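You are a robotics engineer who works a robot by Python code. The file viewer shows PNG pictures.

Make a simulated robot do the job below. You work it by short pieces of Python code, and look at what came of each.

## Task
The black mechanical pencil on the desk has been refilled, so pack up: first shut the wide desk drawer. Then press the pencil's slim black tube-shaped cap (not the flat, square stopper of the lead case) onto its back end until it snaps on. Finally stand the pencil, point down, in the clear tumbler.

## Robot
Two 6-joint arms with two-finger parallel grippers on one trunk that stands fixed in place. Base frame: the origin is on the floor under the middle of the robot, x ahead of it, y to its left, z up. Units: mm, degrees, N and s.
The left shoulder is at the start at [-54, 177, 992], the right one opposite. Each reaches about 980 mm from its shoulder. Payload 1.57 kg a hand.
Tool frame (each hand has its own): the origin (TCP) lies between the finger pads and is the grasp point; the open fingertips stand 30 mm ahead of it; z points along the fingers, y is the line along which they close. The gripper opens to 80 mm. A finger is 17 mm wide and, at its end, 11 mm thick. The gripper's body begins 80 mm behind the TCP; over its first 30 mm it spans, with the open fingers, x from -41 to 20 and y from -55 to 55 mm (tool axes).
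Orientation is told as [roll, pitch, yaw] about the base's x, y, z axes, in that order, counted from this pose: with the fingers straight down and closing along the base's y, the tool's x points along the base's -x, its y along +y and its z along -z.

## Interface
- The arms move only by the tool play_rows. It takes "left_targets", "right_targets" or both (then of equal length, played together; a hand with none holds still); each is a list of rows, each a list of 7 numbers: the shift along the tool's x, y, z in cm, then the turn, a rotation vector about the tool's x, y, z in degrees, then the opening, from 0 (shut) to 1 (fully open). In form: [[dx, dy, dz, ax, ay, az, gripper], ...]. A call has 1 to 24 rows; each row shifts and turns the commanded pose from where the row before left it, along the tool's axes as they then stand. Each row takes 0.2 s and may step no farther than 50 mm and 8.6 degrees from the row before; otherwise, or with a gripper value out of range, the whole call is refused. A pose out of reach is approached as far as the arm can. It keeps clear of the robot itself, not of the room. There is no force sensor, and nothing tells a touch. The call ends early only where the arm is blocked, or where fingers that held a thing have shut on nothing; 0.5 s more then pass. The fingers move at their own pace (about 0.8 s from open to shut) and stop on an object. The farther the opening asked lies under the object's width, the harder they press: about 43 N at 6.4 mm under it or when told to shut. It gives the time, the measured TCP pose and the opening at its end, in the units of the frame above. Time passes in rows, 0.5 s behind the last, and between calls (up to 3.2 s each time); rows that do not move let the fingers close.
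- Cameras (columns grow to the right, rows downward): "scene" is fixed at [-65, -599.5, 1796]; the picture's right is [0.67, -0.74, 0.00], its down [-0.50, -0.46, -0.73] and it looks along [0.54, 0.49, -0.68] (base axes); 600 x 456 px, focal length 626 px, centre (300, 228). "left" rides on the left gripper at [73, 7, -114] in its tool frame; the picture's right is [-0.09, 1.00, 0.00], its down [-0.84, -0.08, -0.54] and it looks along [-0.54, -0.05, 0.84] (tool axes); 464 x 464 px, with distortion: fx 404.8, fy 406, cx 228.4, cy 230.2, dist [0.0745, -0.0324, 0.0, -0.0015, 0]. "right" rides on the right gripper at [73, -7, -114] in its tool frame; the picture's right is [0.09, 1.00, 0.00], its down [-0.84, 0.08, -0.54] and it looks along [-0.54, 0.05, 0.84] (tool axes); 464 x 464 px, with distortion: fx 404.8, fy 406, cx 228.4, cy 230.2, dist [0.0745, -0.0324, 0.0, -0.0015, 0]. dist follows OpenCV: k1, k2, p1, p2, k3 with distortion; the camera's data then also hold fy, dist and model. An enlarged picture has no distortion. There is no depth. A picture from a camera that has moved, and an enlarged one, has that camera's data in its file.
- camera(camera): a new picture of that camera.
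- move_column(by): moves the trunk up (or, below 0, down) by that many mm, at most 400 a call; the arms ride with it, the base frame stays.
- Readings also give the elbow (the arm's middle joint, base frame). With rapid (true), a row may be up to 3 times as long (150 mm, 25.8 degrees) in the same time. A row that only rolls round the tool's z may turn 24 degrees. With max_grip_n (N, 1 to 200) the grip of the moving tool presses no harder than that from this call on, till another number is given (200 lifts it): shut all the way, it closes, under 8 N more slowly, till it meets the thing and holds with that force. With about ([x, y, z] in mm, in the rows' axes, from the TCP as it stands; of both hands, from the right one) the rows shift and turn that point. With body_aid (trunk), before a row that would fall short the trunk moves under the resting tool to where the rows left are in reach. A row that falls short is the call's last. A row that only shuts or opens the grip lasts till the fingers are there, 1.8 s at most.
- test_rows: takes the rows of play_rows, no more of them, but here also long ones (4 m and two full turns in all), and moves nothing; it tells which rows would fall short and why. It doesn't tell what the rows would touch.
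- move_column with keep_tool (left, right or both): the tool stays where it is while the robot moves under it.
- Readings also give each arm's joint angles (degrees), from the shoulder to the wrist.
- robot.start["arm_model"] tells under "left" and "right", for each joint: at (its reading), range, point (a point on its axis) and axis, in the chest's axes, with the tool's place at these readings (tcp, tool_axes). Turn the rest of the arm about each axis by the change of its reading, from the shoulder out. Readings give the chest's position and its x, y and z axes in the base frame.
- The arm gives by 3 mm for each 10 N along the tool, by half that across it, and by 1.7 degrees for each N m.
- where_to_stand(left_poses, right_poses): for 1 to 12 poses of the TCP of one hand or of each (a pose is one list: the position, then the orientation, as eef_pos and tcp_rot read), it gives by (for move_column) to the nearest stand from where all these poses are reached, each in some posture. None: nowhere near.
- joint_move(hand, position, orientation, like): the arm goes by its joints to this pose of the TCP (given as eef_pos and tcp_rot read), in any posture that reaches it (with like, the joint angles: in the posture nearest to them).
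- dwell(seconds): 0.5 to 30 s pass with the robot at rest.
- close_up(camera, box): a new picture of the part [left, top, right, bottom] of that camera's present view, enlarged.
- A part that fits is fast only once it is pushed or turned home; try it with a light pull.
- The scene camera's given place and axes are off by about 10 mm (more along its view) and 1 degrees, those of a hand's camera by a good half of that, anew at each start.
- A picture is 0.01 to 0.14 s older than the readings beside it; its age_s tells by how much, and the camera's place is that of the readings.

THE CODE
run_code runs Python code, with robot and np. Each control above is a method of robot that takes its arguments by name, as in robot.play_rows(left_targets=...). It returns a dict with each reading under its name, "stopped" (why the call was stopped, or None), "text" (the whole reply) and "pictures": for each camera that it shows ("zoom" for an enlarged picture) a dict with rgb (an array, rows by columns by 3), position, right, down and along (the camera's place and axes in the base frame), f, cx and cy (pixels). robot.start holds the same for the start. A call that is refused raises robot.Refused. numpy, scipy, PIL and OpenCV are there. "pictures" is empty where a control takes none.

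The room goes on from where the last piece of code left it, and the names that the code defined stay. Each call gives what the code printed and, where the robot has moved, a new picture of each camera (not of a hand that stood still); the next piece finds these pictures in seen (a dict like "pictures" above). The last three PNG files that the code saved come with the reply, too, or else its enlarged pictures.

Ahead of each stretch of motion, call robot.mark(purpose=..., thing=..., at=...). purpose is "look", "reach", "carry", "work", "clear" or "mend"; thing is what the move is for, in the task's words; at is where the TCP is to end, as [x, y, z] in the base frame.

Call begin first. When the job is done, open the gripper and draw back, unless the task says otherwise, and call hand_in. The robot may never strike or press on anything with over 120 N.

Request:
begin()

```text
The code runs in /workdir/runs/start0.
time_s: 0.0
left_eef_pos: [514.8, 258.7, 1143.6]
left_tcp_rot: [0.0, 0.0, -0.1]
left_finger_gap: 80.0
left_joint angles: [9.2, 22.1, 0.0, 65.6, 1.3, 81.9, -9.3]
left_elbow: [116.3, 196.9, 1289.7]
right_eef_pos: [480.2, -141.8, 1080.8]
right_tcp_rot: [0.1, -0.1, 0.1]
right_finger_gap: 80.0
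right_joint angles: [-4.1, 12.2, 0.0, 81.7, -0.6, 81.8, 4.2]
right_elbow: [67.6, -170.5, 1312.0]
trunk travel left (down, up): [-275.0, 53.0]
chest position: [-83.6, 0.4, 997.2]
chest axes: [[0.9898, -0.0002, -0.1423], [0.0002, 1.0, 0.0], [0.1423, 0.0, 0.9898]]
at 0 s; pictures: scene, right, left
```

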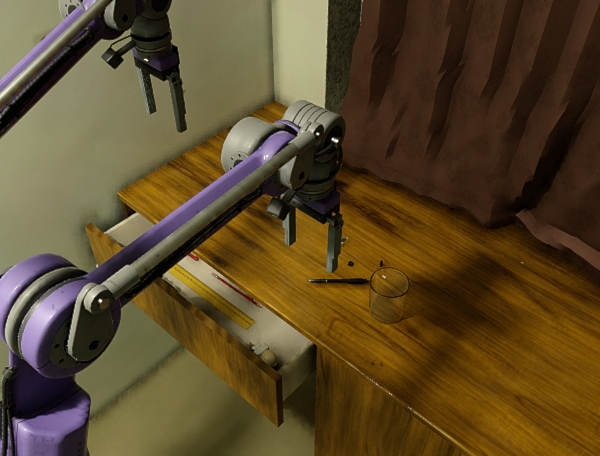

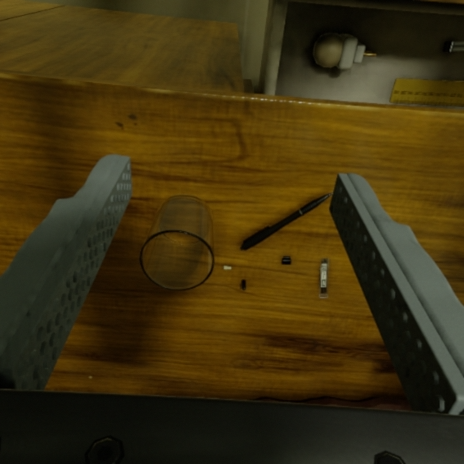

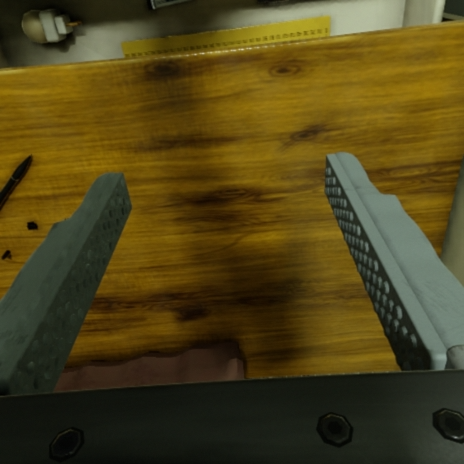

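```python
import json
from PIL import Image
s=robot.start
print(s.keys())
for k,v in s['pictures'].items():
    print(k,{a:(np.array(b).tolist() if a!='rgb' else b.shape) for a,b in v.items()})
print(s['arm_model'])
z1=robot.close_up(camera='right',box=[210,180,340,310])
z2=robot.close_up(camera='scene',box=[295,225,420,325])
z3=robot.close_up(camera='scene',box=[70,190,340,440])
print(z1.keys())
for z in (z1,z2,z3):
  for k,v in z['pictures'].items():
    print(k,{a:(np.array(b).tolist() if a!='rgb' else b.shape) for a,b in v.items()})
```

```text
dict_keys(['stopped', 'text', 'time_s', 'left_eef_pos', 'left_tcp_rot', 'left_finger_gap', 'left_joint angles', 'left_elbow', 'right_eef_pos', 'right_tcp_rot', 'right_finger_gap', 'right_joint angles', 'right_elbow', 'trunk travel left (down, up)', 'chest position', 'chest axes', 'pictures', 'arm_model'])
scene {'position': [-65.0, -599.5, 1796.0], 'right': [0.673, -0.7396, 0.0], 'down': [-0.5034, -0.4581, -0.7326], 'along': [0.5418, 0.493, -0.6807], 'f': 626.4, 'cx': 300.0, 'cy': 228.0, 'age_s': 0.12, 'rgb': (456, 600, 3)}
right {'position': [407.3, -147.5, 1194.3], 'right': [-0.0909, 0.9959, -0.0009], 'down': [0.8362, 0.0768, 0.5431], 'along': [0.5409, 0.0486, -0.8397], 'f': 404.8, 'cx': 228.4, 'cy': 230.2, 'fy': 406.0, 'dist': [0.0745, -0.0324, 0.0, -0.0015, 0.0], 'model': 'radial', 'age_s': 0.14, 'rgb': (464, 464, 3)}
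left {'position': [442.0, 265.8, 1257.7], 'right': [0.0916, 0.9958, 0.0001], 'down': [0.837, -0.077, 0.5418], 'along': [0.5395, -0.0496, -0.8405], 'f': 404.8, 'cx': 228.4, 'cy': 230.2, 'fy': 406.0, 'dist': [0.0745, -0.0324, 0.0, -0.0015, 0.0], 'model': 'radial', 'age_s': 0.119, 'rgb': (464, 464, 3)}
{'left': {'at': [9.22, 22.05, 0.0, 65.64, 1.32, 81.93, -9.32], 'range': [[-129.0, 129.0], [-52.0, 84.0], [0.0, 0.0], [28.0, 167.0], [-164.0, 164.0], [-115.0, 115.0], [-172.0, 172.0]], 'point': [[30.0, 176.6, -161.9], [30.0, 176.6, 0.0], [68.2, 182.8, 95.4], [157.2, 197.2, 318.1], [442.1, 243.4, 448.7], [540.8, 259.4, 448.7], [550.0, 259.4, 384.4]], 'axis': [[0.0, 0.0, 1.0], [0.0, 0.0, 0.0], [0.0, 0.0, 0.0], [0.0, 0.0, 0.0], [-0.9871, -0.1602, 0.0], [-0.1601, 0.9868, -0.023], [-0.1423, 0.0, 0.9898]], 'slides': [False, False, False, False, False, False, False], 'tcp': [572.1, 259.4, 231.0], 'tool_axes': [[-0.9898, 0.0002, -0.1423], [0.0002, 1.0, 0.0], [0.1423, 0.0, -0.9898]]}, 'right': {'at': [-4.1, 12.23, 0.0, 81.66, -0.59, 81.84, 4.15], 'range': [[-129.0, 129.0], [-52.0, 84.0], [0.0, 0.0], [28.0, 167.0], [-164.0, 164.0], [-115.0, 115.0], [-172.0, 172.0]], 'point': [[30.0, -176.6, -161.9], [30.0, -176.6, 0.0], [51.8, -175.0, 100.6], [102.5, -171.4, 335.4], [415.2, -148.9, 381.4], [514.9, -141.8, 381.4], [524.2, -141.8, 317.0]], 'axis': [[0.0, 0.0, -1.0], [0.0, 0.0, 0.0], [0.0, 0.0, 0.0], [0.0, 0.0, 0.0], [0.9974, 0.0715, 0.0], [-0.0715, 0.9974, -0.0102], [0.1424, 0.0, -0.9898]], 'slides': [False, False, False, False, False, False, False], 'tcp': [546.2, -141.8, 163.6], 'tool_axes': [[-0.9898, 0.0002, -0.1424], [0.0002, 1.0, 0.0001], [0.1424, 0.0, -0.9898]]}}
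dict_keys(['stopped', 'text', '3.58 times; it has an f, cx and cy of its own', 'pictures'])
zoom {'position': [407.3, -147.5, 1194.3], 'right': [-0.0909, 0.9959, -0.0009], 'down': [0.8362, 0.0768, 0.5431], 'along': [0.5409, 0.0486, -0.8397], 'f': 1450.5, 'cx': 65.8, 'cy': 179.3, 'age_s': 0.14, 'rgb': (464, 464, 3)}
zoom {'position': [-65.0, -599.5, 1796.0], 'right': [0.673, -0.7396, 0.0], 'down': [-0.5034, -0.4581, -0.7326], 'along': [0.5418, 0.493, -0.6807], 'f': 2856.5, 'cx': 37.8, 'cy': 13.7, 'age_s': 0.12, 'rgb': (456, 600, 3)}
zoom {'position': [-65.0, -599.5, 1796.0], 'right': [0.673, -0.7396, 0.0], 'down': [-0.5034, -0.4581, -0.7326], 'along': [0.5418, 0.493, -0.6807], 'f': 1142.6, 'cx': 473.3, 'cy': 69.3, 'age_s': 0.12, 'rgb': (456, 600, 3)}
at 0 s; pictures: 002_zoom.png, 003_zoom.png, 004_zoom.png
```

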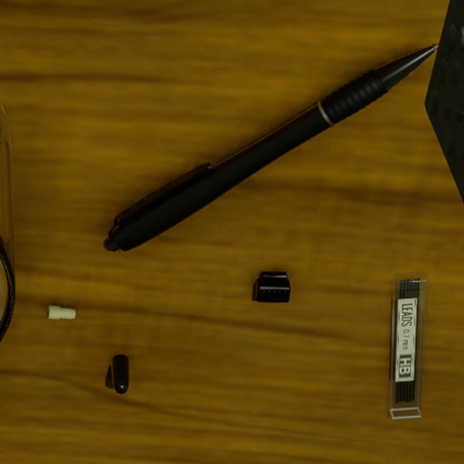

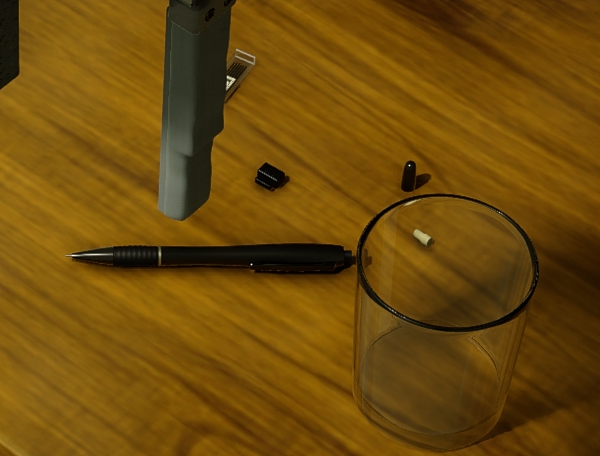

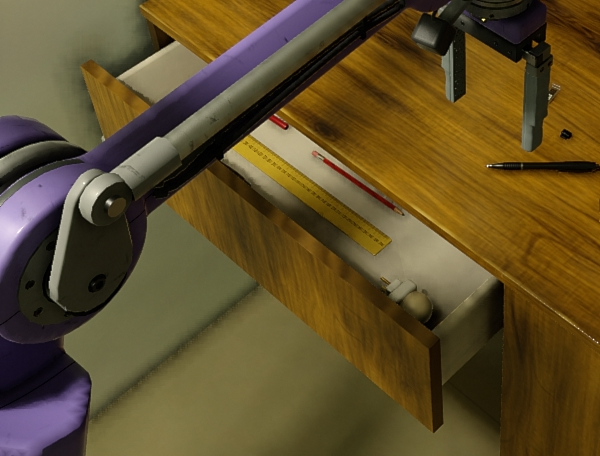

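```python
import cv2
from scipy.spatial.transform import Rotation as Rot
def cam_of(p): return {k:(np.array(v) if k in('position','right','down','along') else v) for k,v in p.items() if k!='rgb'}
def ray(p,u,v):
    f=p['f']; fy=p.get('fy',f)
    if 'dist' in p:
        K=np.array([[f,0,p['cx']],[0,fy,p['cy']],[0,0,1]])
        x,y=cv2.undistortPoints(np.array([[[u,v]]],float),K,np.array(p['dist']))[0,0]
    else: x=(u-p['cx'])/f;y=(v-p['cy'])/fy
    d=x*np.array(p['right'])+y*np.array(p['down'])+np.array(p['along'])
    return np.array(p['position'],float),d/np.linalg.norm(d)
def tri(*obs):
    A=np.zeros((3,3));b=np.zeros(3);rs=[]
    for p,u,v in obs:
        o,d=ray(p,u,v);M=np.eye(3)-np.outer(d,d);A+=M;b+=M@o;rs.append((o,M))
    X=np.linalg.solve(A,b)
    return X.round(1),[round(float(np.linalg.norm(M@(X-o))),1) for o,M in rs]
def onz(p,u,v,z):
    o,d=ray(p,u,v);return (o+d*(z-o[2])/d[2])
def proj(p,X):
    r=np.array(X,float)-np.array(p['position'])
    c=np.array([r@np.array(p['right']),r@np.array(p['down']),r@np.array(p['along'])])
    f=p['f']; fy=p.get('fy',f)
    K=np.array([[f,0,p['cx']],[0,fy,p['cy']],[0,0,1]])
    return cv2.projectPoints(c[None],np.zeros(3),np.zeros(3),K,np.array(p.get('dist',[0.]*5),float))[0][0,0]
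def zoom(cam,box): return robot.close_up(camera=cam,box=box)['pictures']['zoom']
def save(p,name,scale=2,gamma=1.0):
    a=p['rgb'] if isinstance(p,dict) else p
    a=(255*(np.asarray(a)/255.)**gamma).astype(np.uint8)
    Image.fromarray(a).resize((int(a.shape[1]*scale),int(a.shape[0]*scale)),Image.BICUBIC).save(name)
P0=s['pictures']
Z1,Z2,Z3=[z['pictures']['zoom'] for z in (z1,z2,z3)]
print('pencil tip',tri((Z1,438,45),(Z2,66,256)))
print('pencil back',tri((Z1,106,246),(Z2,355,260)))
print('cap top',tri((Z1,121,388),(Z2,410,163)))
print('stopper',tri((Z1,272,287),(Z2,269,176)))
print('eraser',tri((Z1,61,313),(Z2,423,238)))
print('ring',tri((Z1,325,113),(Z2,159,256)))
Z4=zoom('right',[215,225,292,302]);save(Z4,'a.png',2,0.6)
Z5=zoom('scene',[335,245,400,295]);save(Z5,'b.png',2,0.6)
Z6=zoom('left',[0,145,130,275]);save(Z6,'c.png',2,0.6)
```

```text
pencil tip (array([573.5, -35.3, 858.1]), [0.0, 0.0])
pencil back (array([ 683. , -110.8,  815.3]), [6.1, 6.1])
cap top (array([739.3, -98.8, 823.4]), [8.9, 8.9])
stopper (array([681.1, -59.4, 835.2]), [7.1, 7.1])
eraser (array([ 721.8, -121.6,  804.7]), [7.4, 7.4])
ring (array([605.9, -58.8, 846.9]), [3.0, 3.0])
at 0 s; pictures: a.png, b.png, c.png
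```

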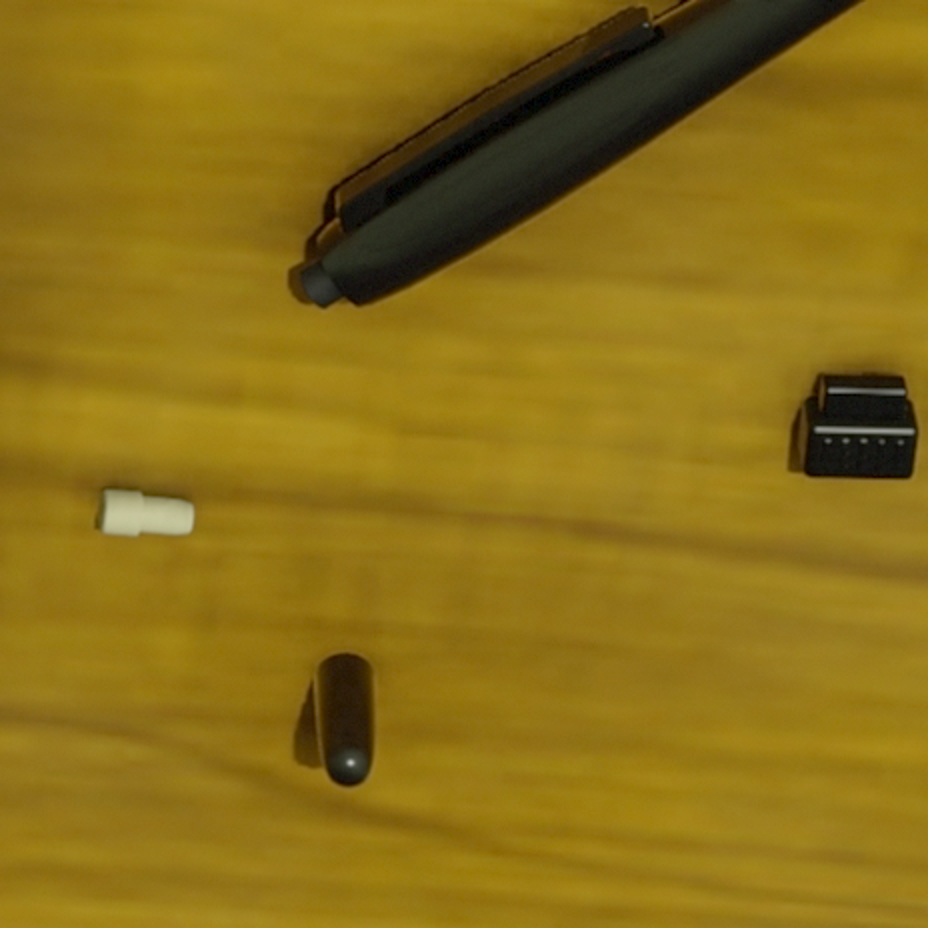

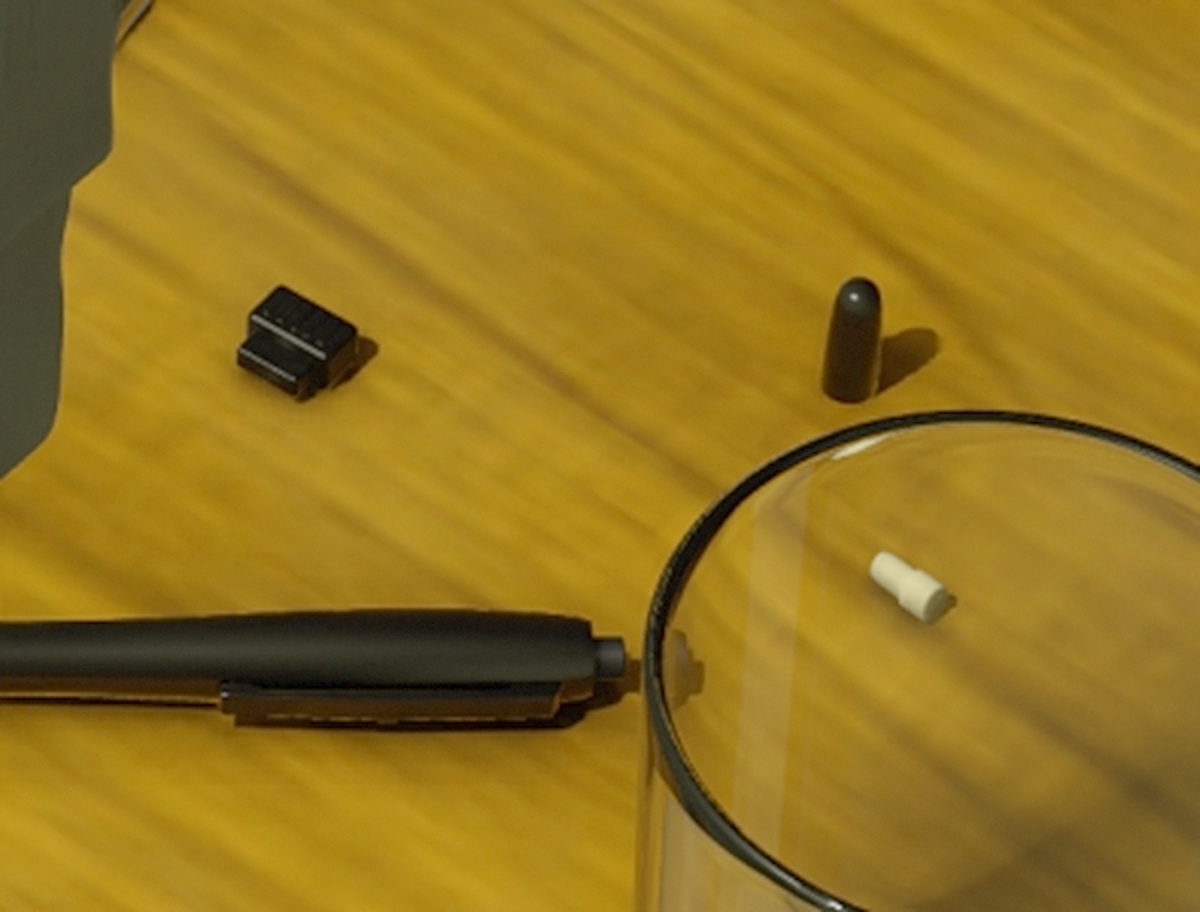

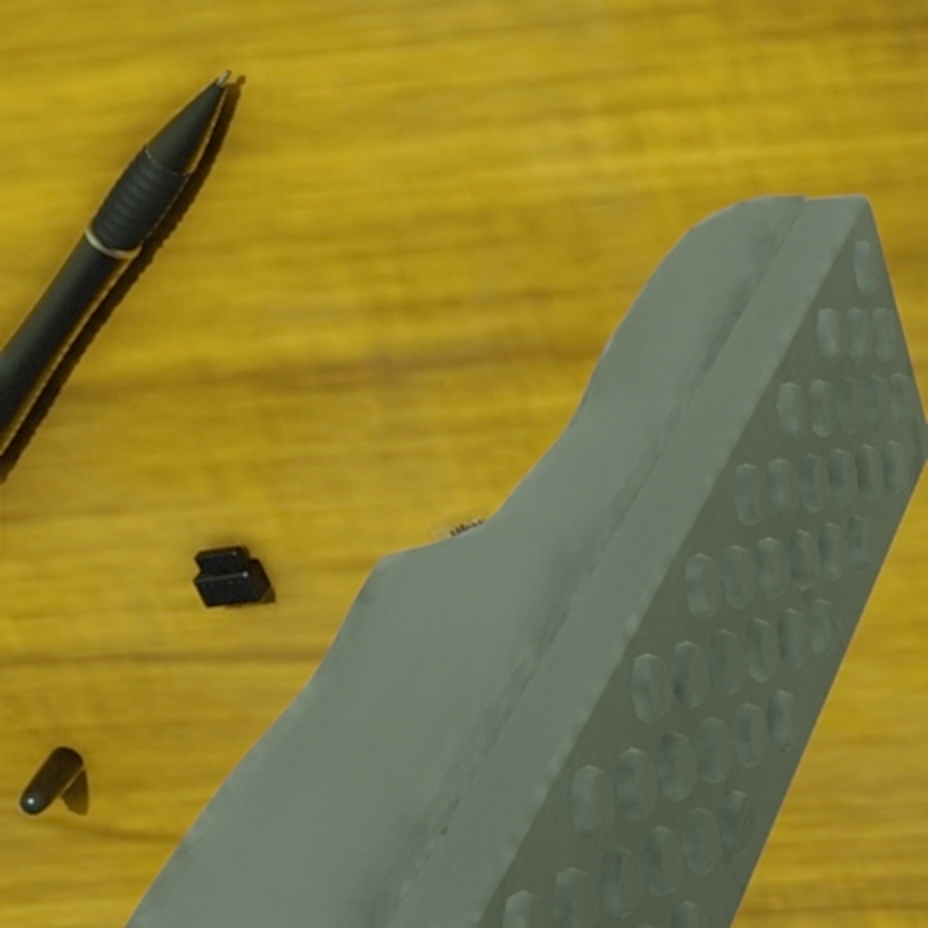

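```python
print('tip',tri((Z1,438,45),(Z6,228/2,72/2)), tri((Z2,66,256),(Z6,228/2,72/2)))
print('ring',tri((Z1,325,113),(Z6,112/2,245/2)), tri((Z2,159,256),(Z6,112/2,245/2)))
print('cap top',tri((Z4,349/2,768/2),(Z6,33/2,803/2)),tri((Z5,858/2,294/2),(Z6,33/2,803/2)))
print('cap bot',tri((Z4,345/2,676/2),(Z6,66/2,762/2)),tri((Z5,849/2,383/2),(Z6,66/2,762/2)))
print('stopper',tri((Z4,860/2,430/2),(Z6,230/2,578/2)),tri((Z5,297/2,343/2),(Z6,230/2,578/2)))
save(P0['scene'],'a.png',2,0.7);save(P0['right'],'b.png',2,0.7);save(P0['left'],'c.png',2,0.7)
```

```text
tip (array([621.7,  -3.3, 762. ]), [0.6, 0.6]) (array([617.7,   7.8, 786.3]), [4.0, 4.0])
ring (array([652. , -36.1, 762.5]), [1.6, 1.6]) (array([648. , -24.7, 785.5]), [4.0, 4.0])
cap top (array([770.7, -93.4, 773.5]), [0.2, 0.2]) (array([765.5, -82.3, 793.7]), [7.3, 7.3])
cap bot (array([770.8, -93.5, 758.1]), [0.3, 0.3]) (array([765.8, -82.6, 778.6]), [6.9, 6.9])
stopper (array([727.4, -41. , 761.5]), [0.3, 0.3]) (array([722.4, -30.7, 783.5]), [6.4, 6.4])
at 0 s; pictures: a.png, b.png, c.png
```

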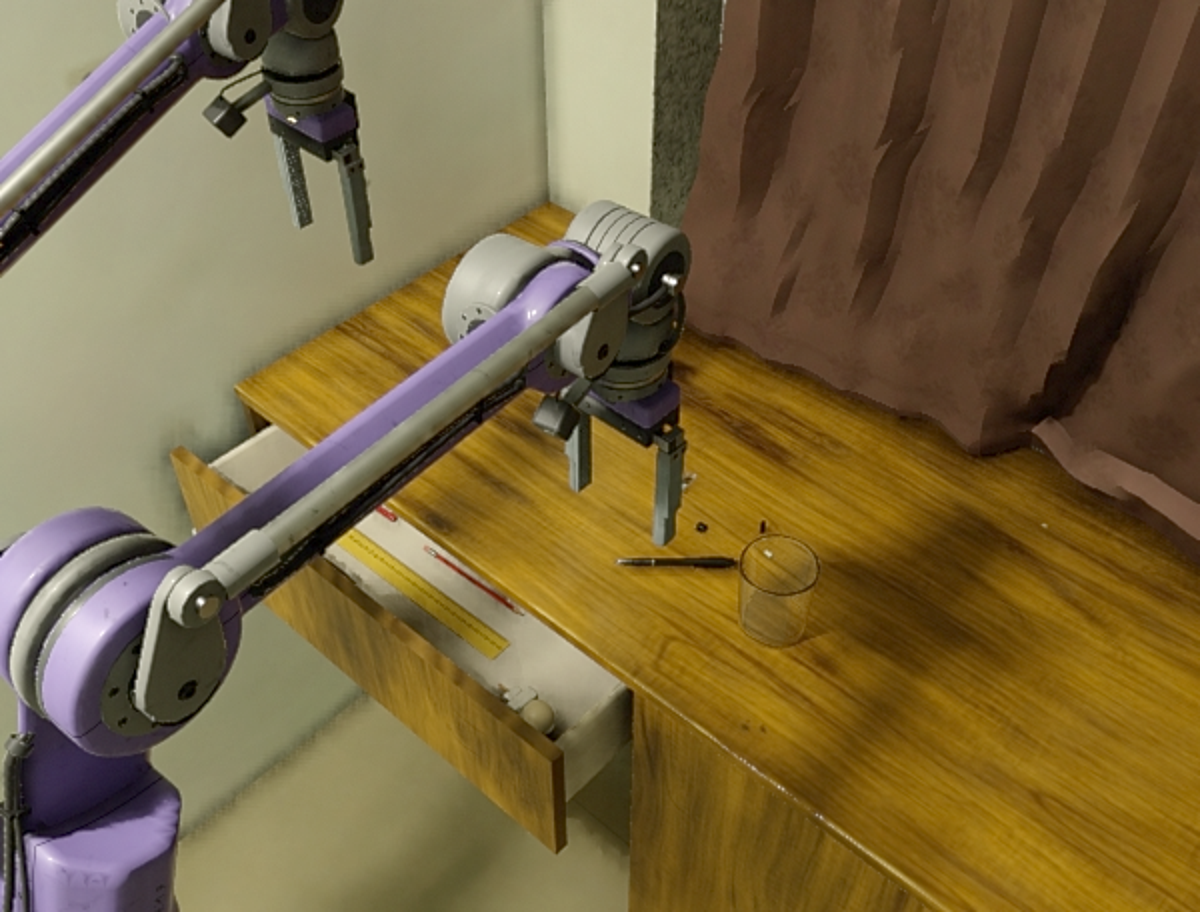

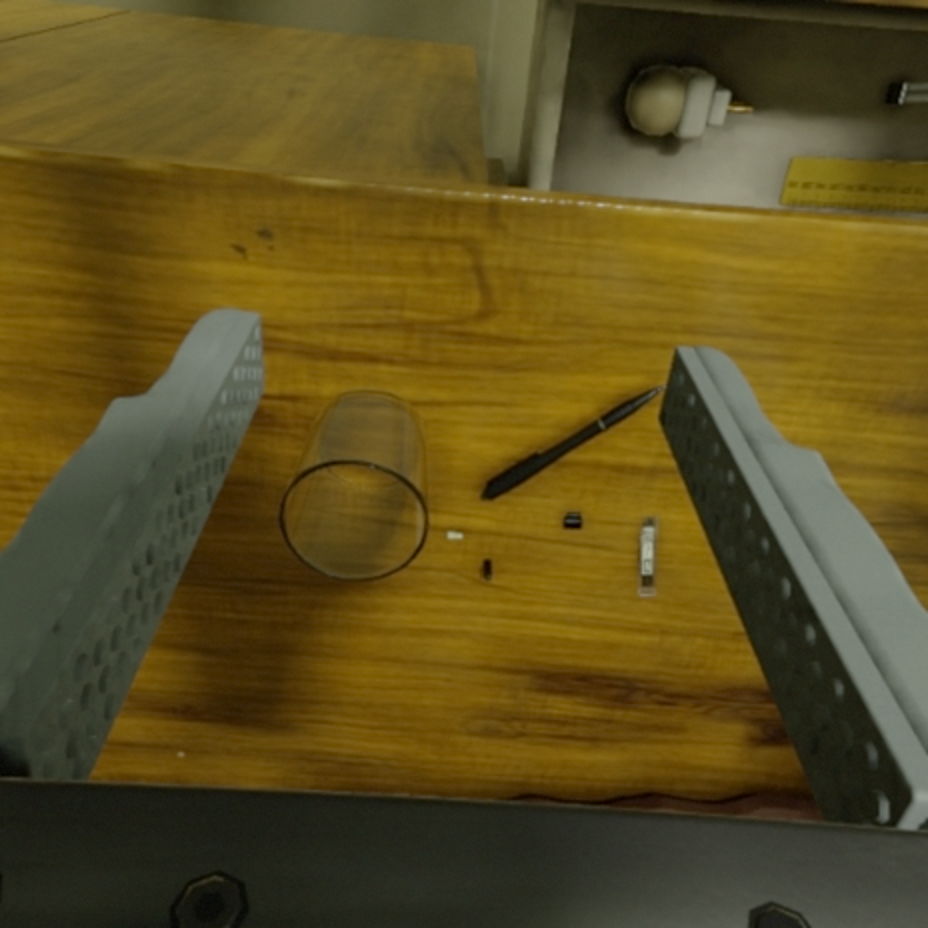

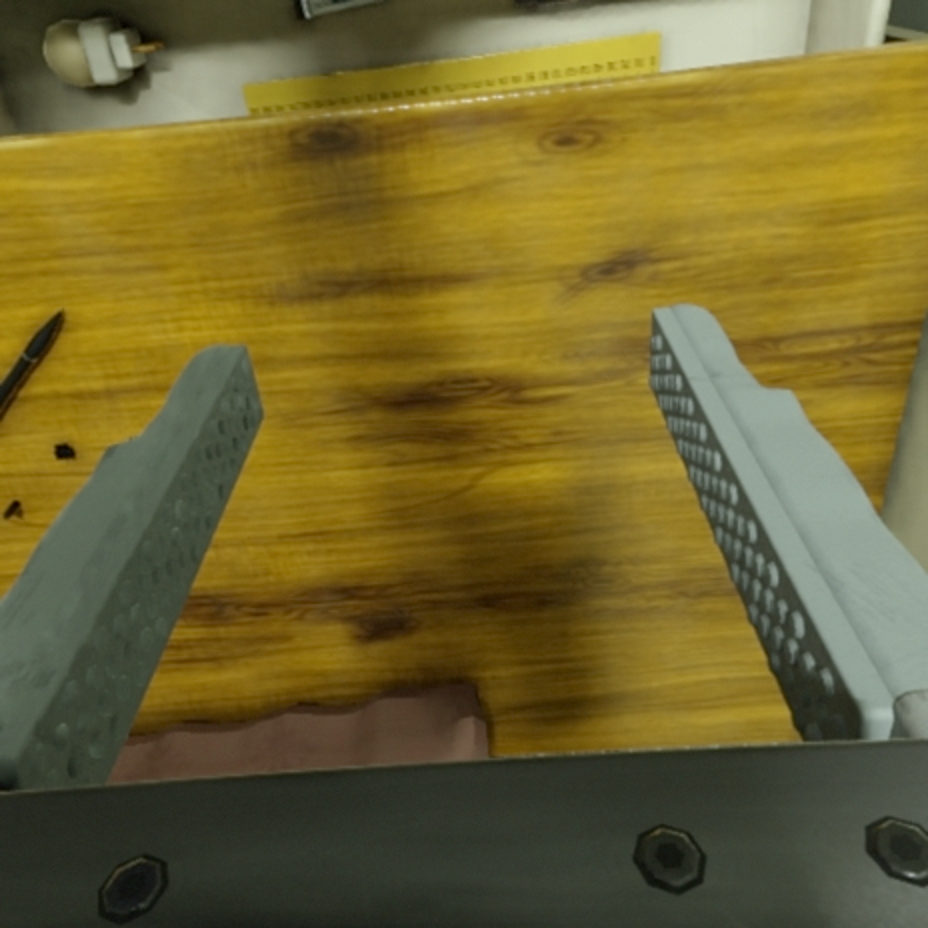

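```python
Z7=zoom('scene',[240,325,340,435]);save(Z7,'a.png',2,0.6)
Z8=zoom('right',[230,0,400,120]);save(Z8,'b.png',2,0.6)
Z9=zoom('scene',[75,175,165,275]);save(Z9,'c.png',2,0.6)
```

```text
at 0 s; pictures: a.png, b.png, c.png
```

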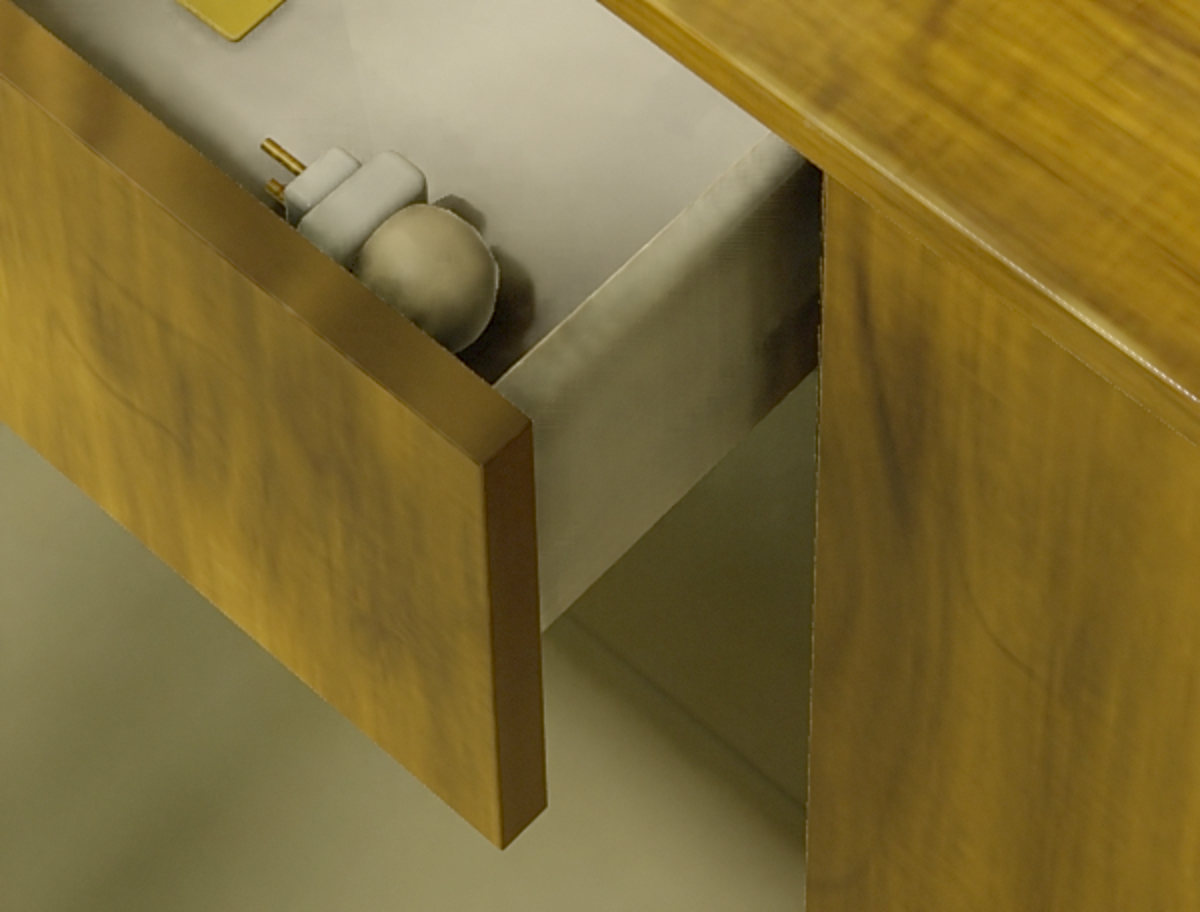

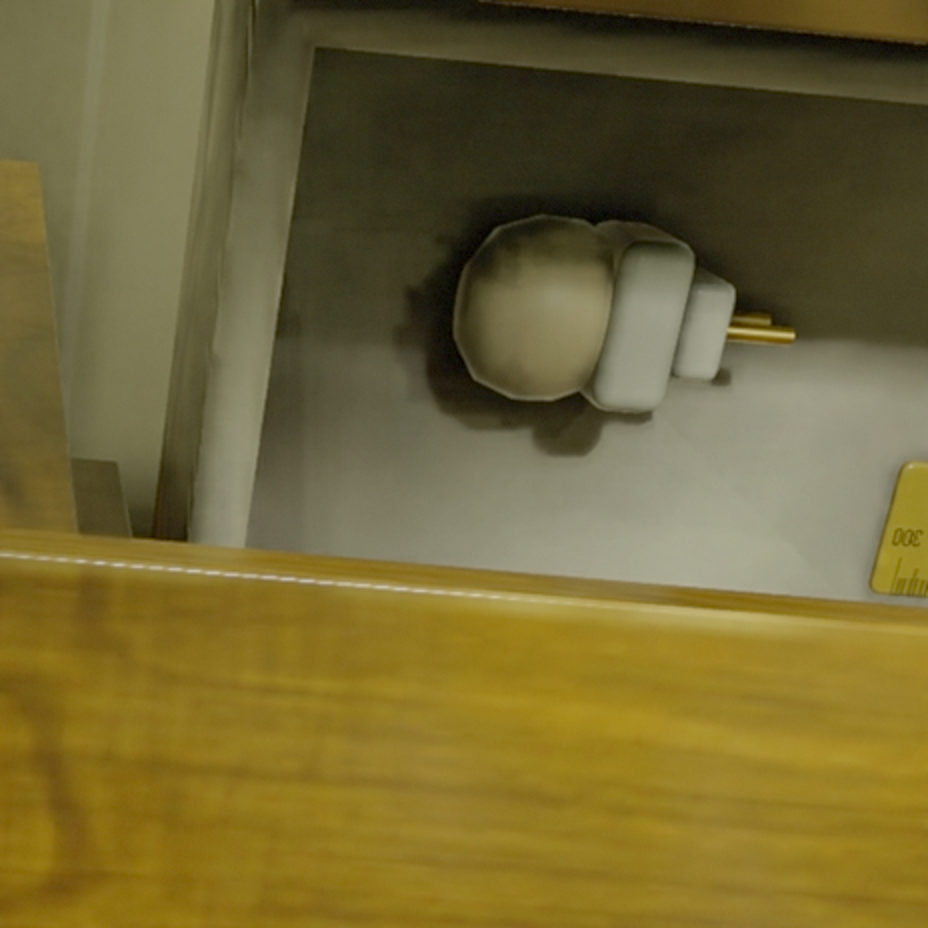

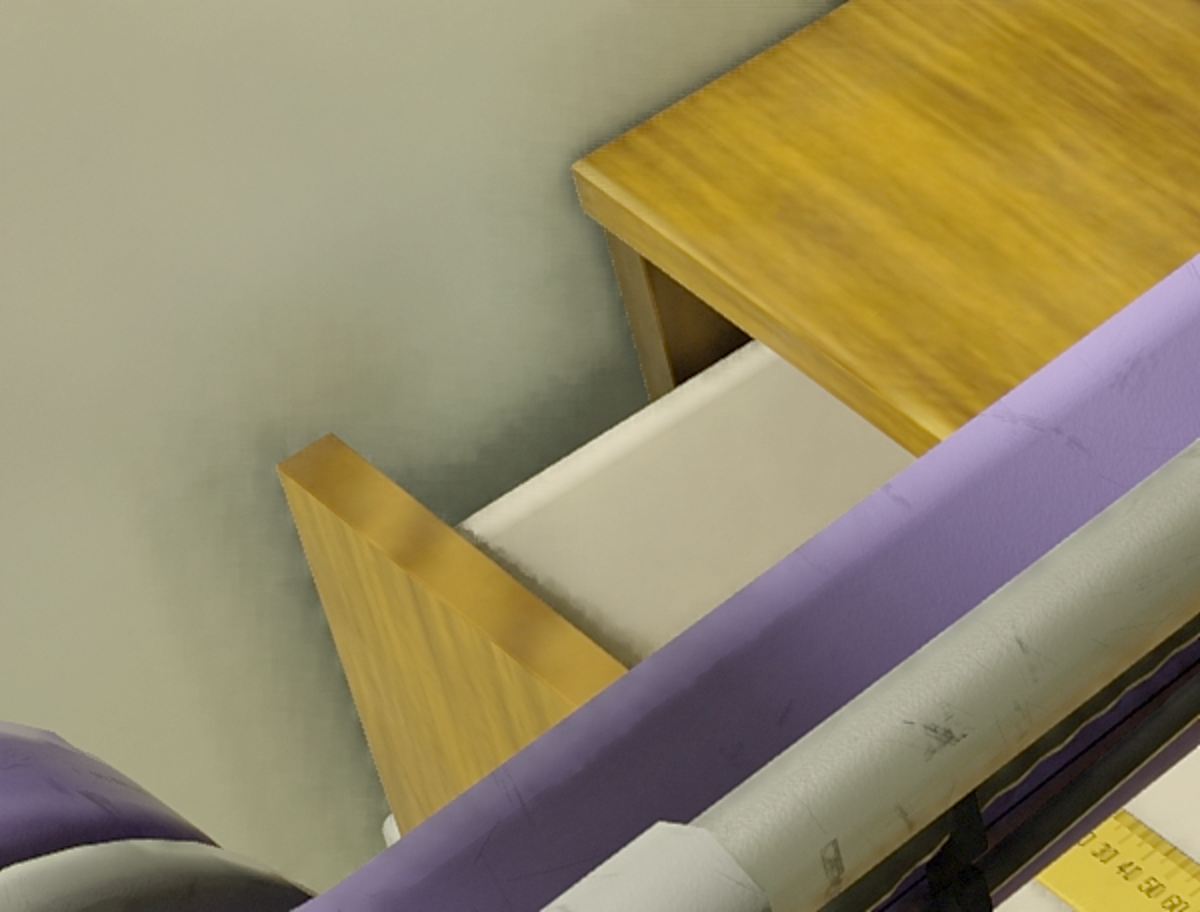

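```python
R0=np.diag([-1.,1,-1])
def Rof(rpy): return Rot.from_euler('xyz',rpy,degrees=True).as_matrix()@R0
def rpyof(R): return Rot.from_matrix(R@R0).as_euler('xyz',degrees=True)
def pose(r,h): return np.array(r[h+'_eef_pos'],float),Rof(r[h+'_tcp_rot'])
for h in('left','right'):
    p,R=pose(s,h)
    for x in(8.5,-8.5):
        for y in(-40,40):
            X=p+R@[x,y,30];print(h,x,y,(proj(P0[h],X)*2+.5).round(0),(proj(P0['scene'],X)*2+.5).round(0))
Za=zoom('scene',[275,215,355,280]);save(Za,'a.png',2,0.6)
Zb=zoom('scene',[130,85,200,140]);save(Zb,'b.png',2,0.6)
Zc=zoom('left',[10,0,140,90]);save(Zc,'c.png',2,0.6)
```

```text
left 8.5 -40 [246. 354.] [366. 284.]
left 8.5 40 [661. 319.] [312. 251.]
left -8.5 -40 [265. 429.] [380. 276.]
left -8.5 40 [657. 399.] [326. 244.]
right 8.5 -40 [246. 319.] [666. 562.]
right 8.5 40 [663. 354.] [592. 514.]
right -8.5 -40 [250. 399.] [679. 550.]
right -8.5 40 [644. 430.] [606. 503.]
at 0 s; pictures: a.png, b.png, c.png
```

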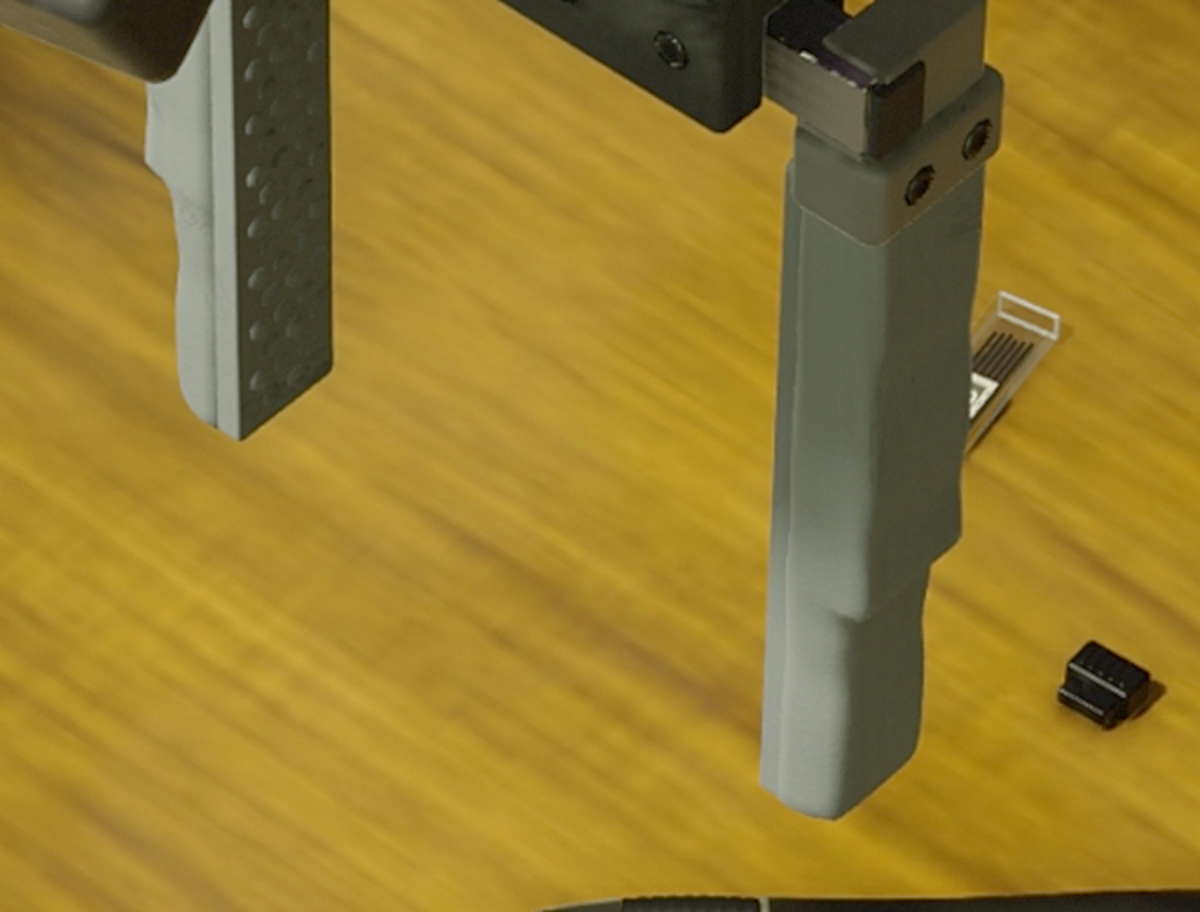

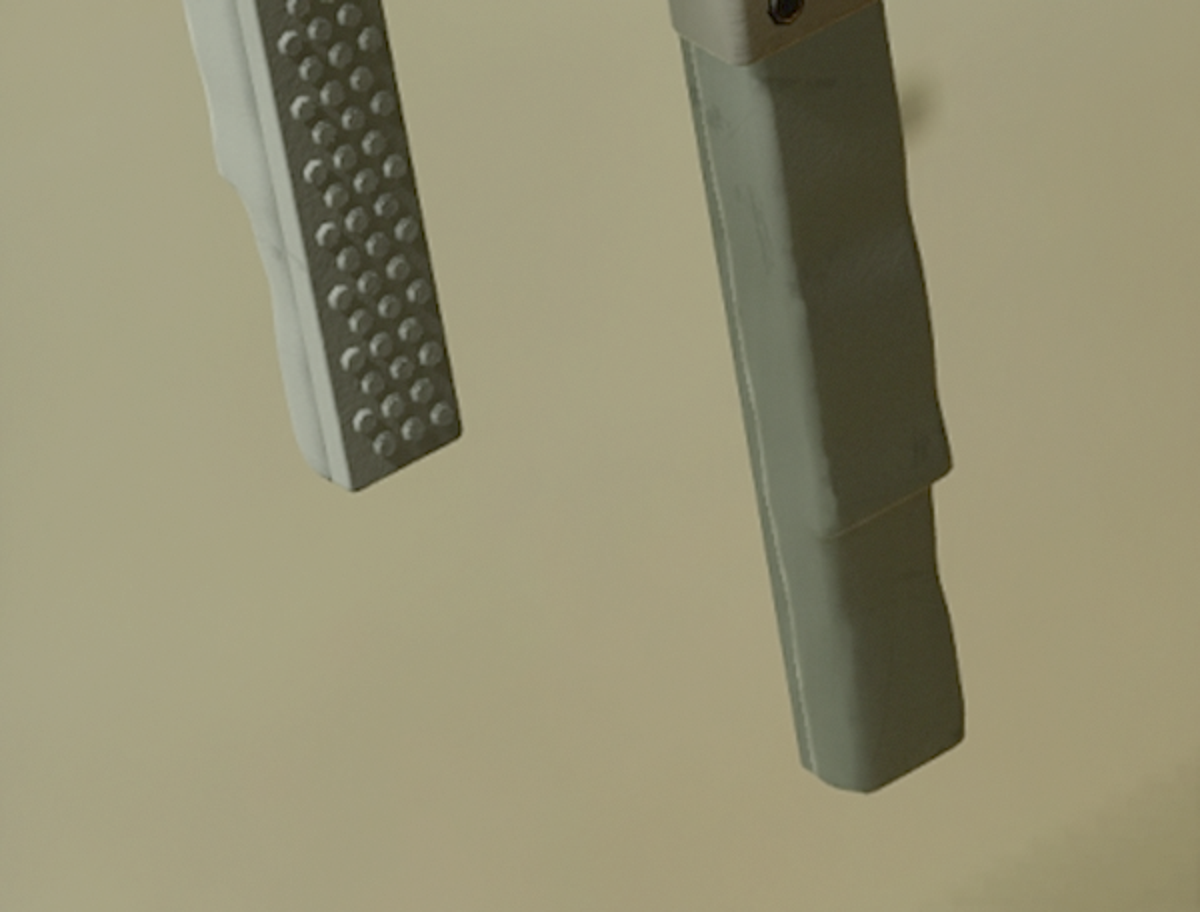

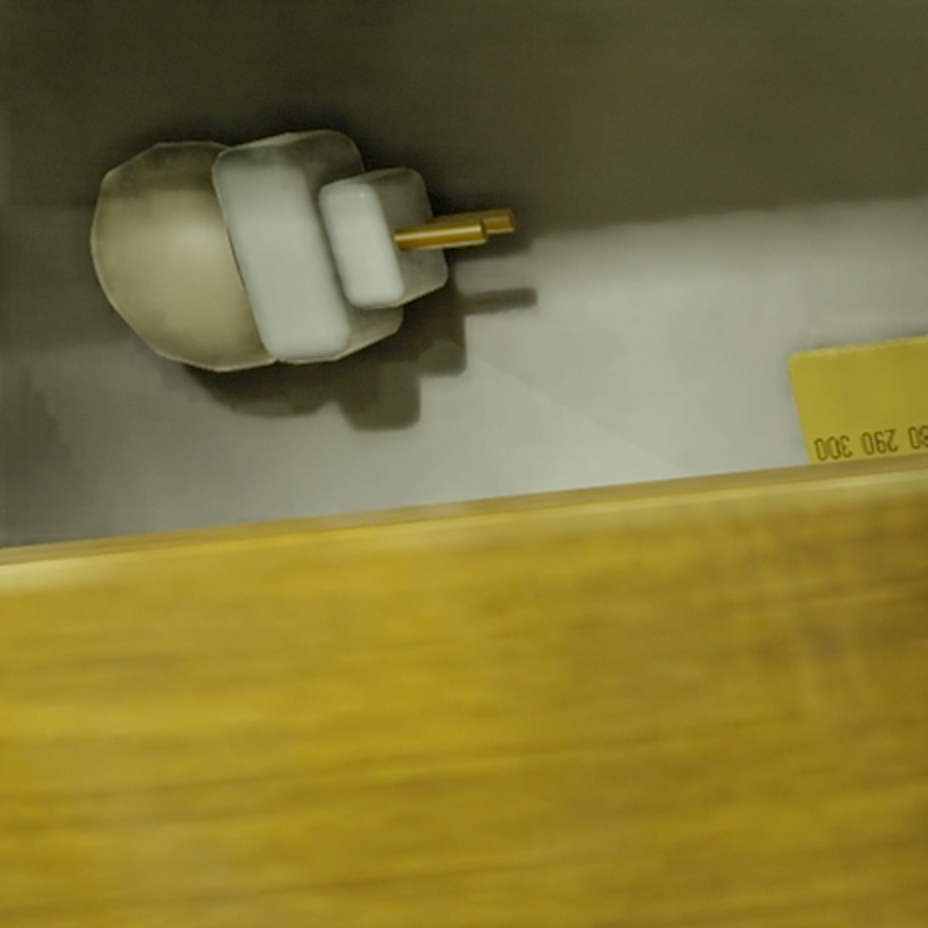

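```python
def side(ps,name,scale=1.5,gamma=0.6):
    save(np.concatenate([p['rgb'] for p in ps],1),name,scale,gamma)
FR1=zoom('right',[85,140,165,220]);FR2=zoom('right',[295,155,375,235]);side([FR1,FR2],'a.png',2)
FL1=zoom('left',[85,155,165,235]);FL2=zoom('left',[295,140,375,220]);side([FL1,FL2],'b.png',2)
print(cam_of(FR1))
```

```text
{'position': array([ 407.3, -147.5, 1194.3]), 'right': array([-9.090e-02,  9.959e-01, -9.000e-04]), 'down': array([0.8362, 0.0768, 0.5431]), 'along': array([ 0.5409,  0.0486, -0.8397]), 'f': 2368.3, 'cx': 831.4, 'cy': 522.9, 'age_s': 0.14}
at 0 s; pictures: a.png, b.png
```

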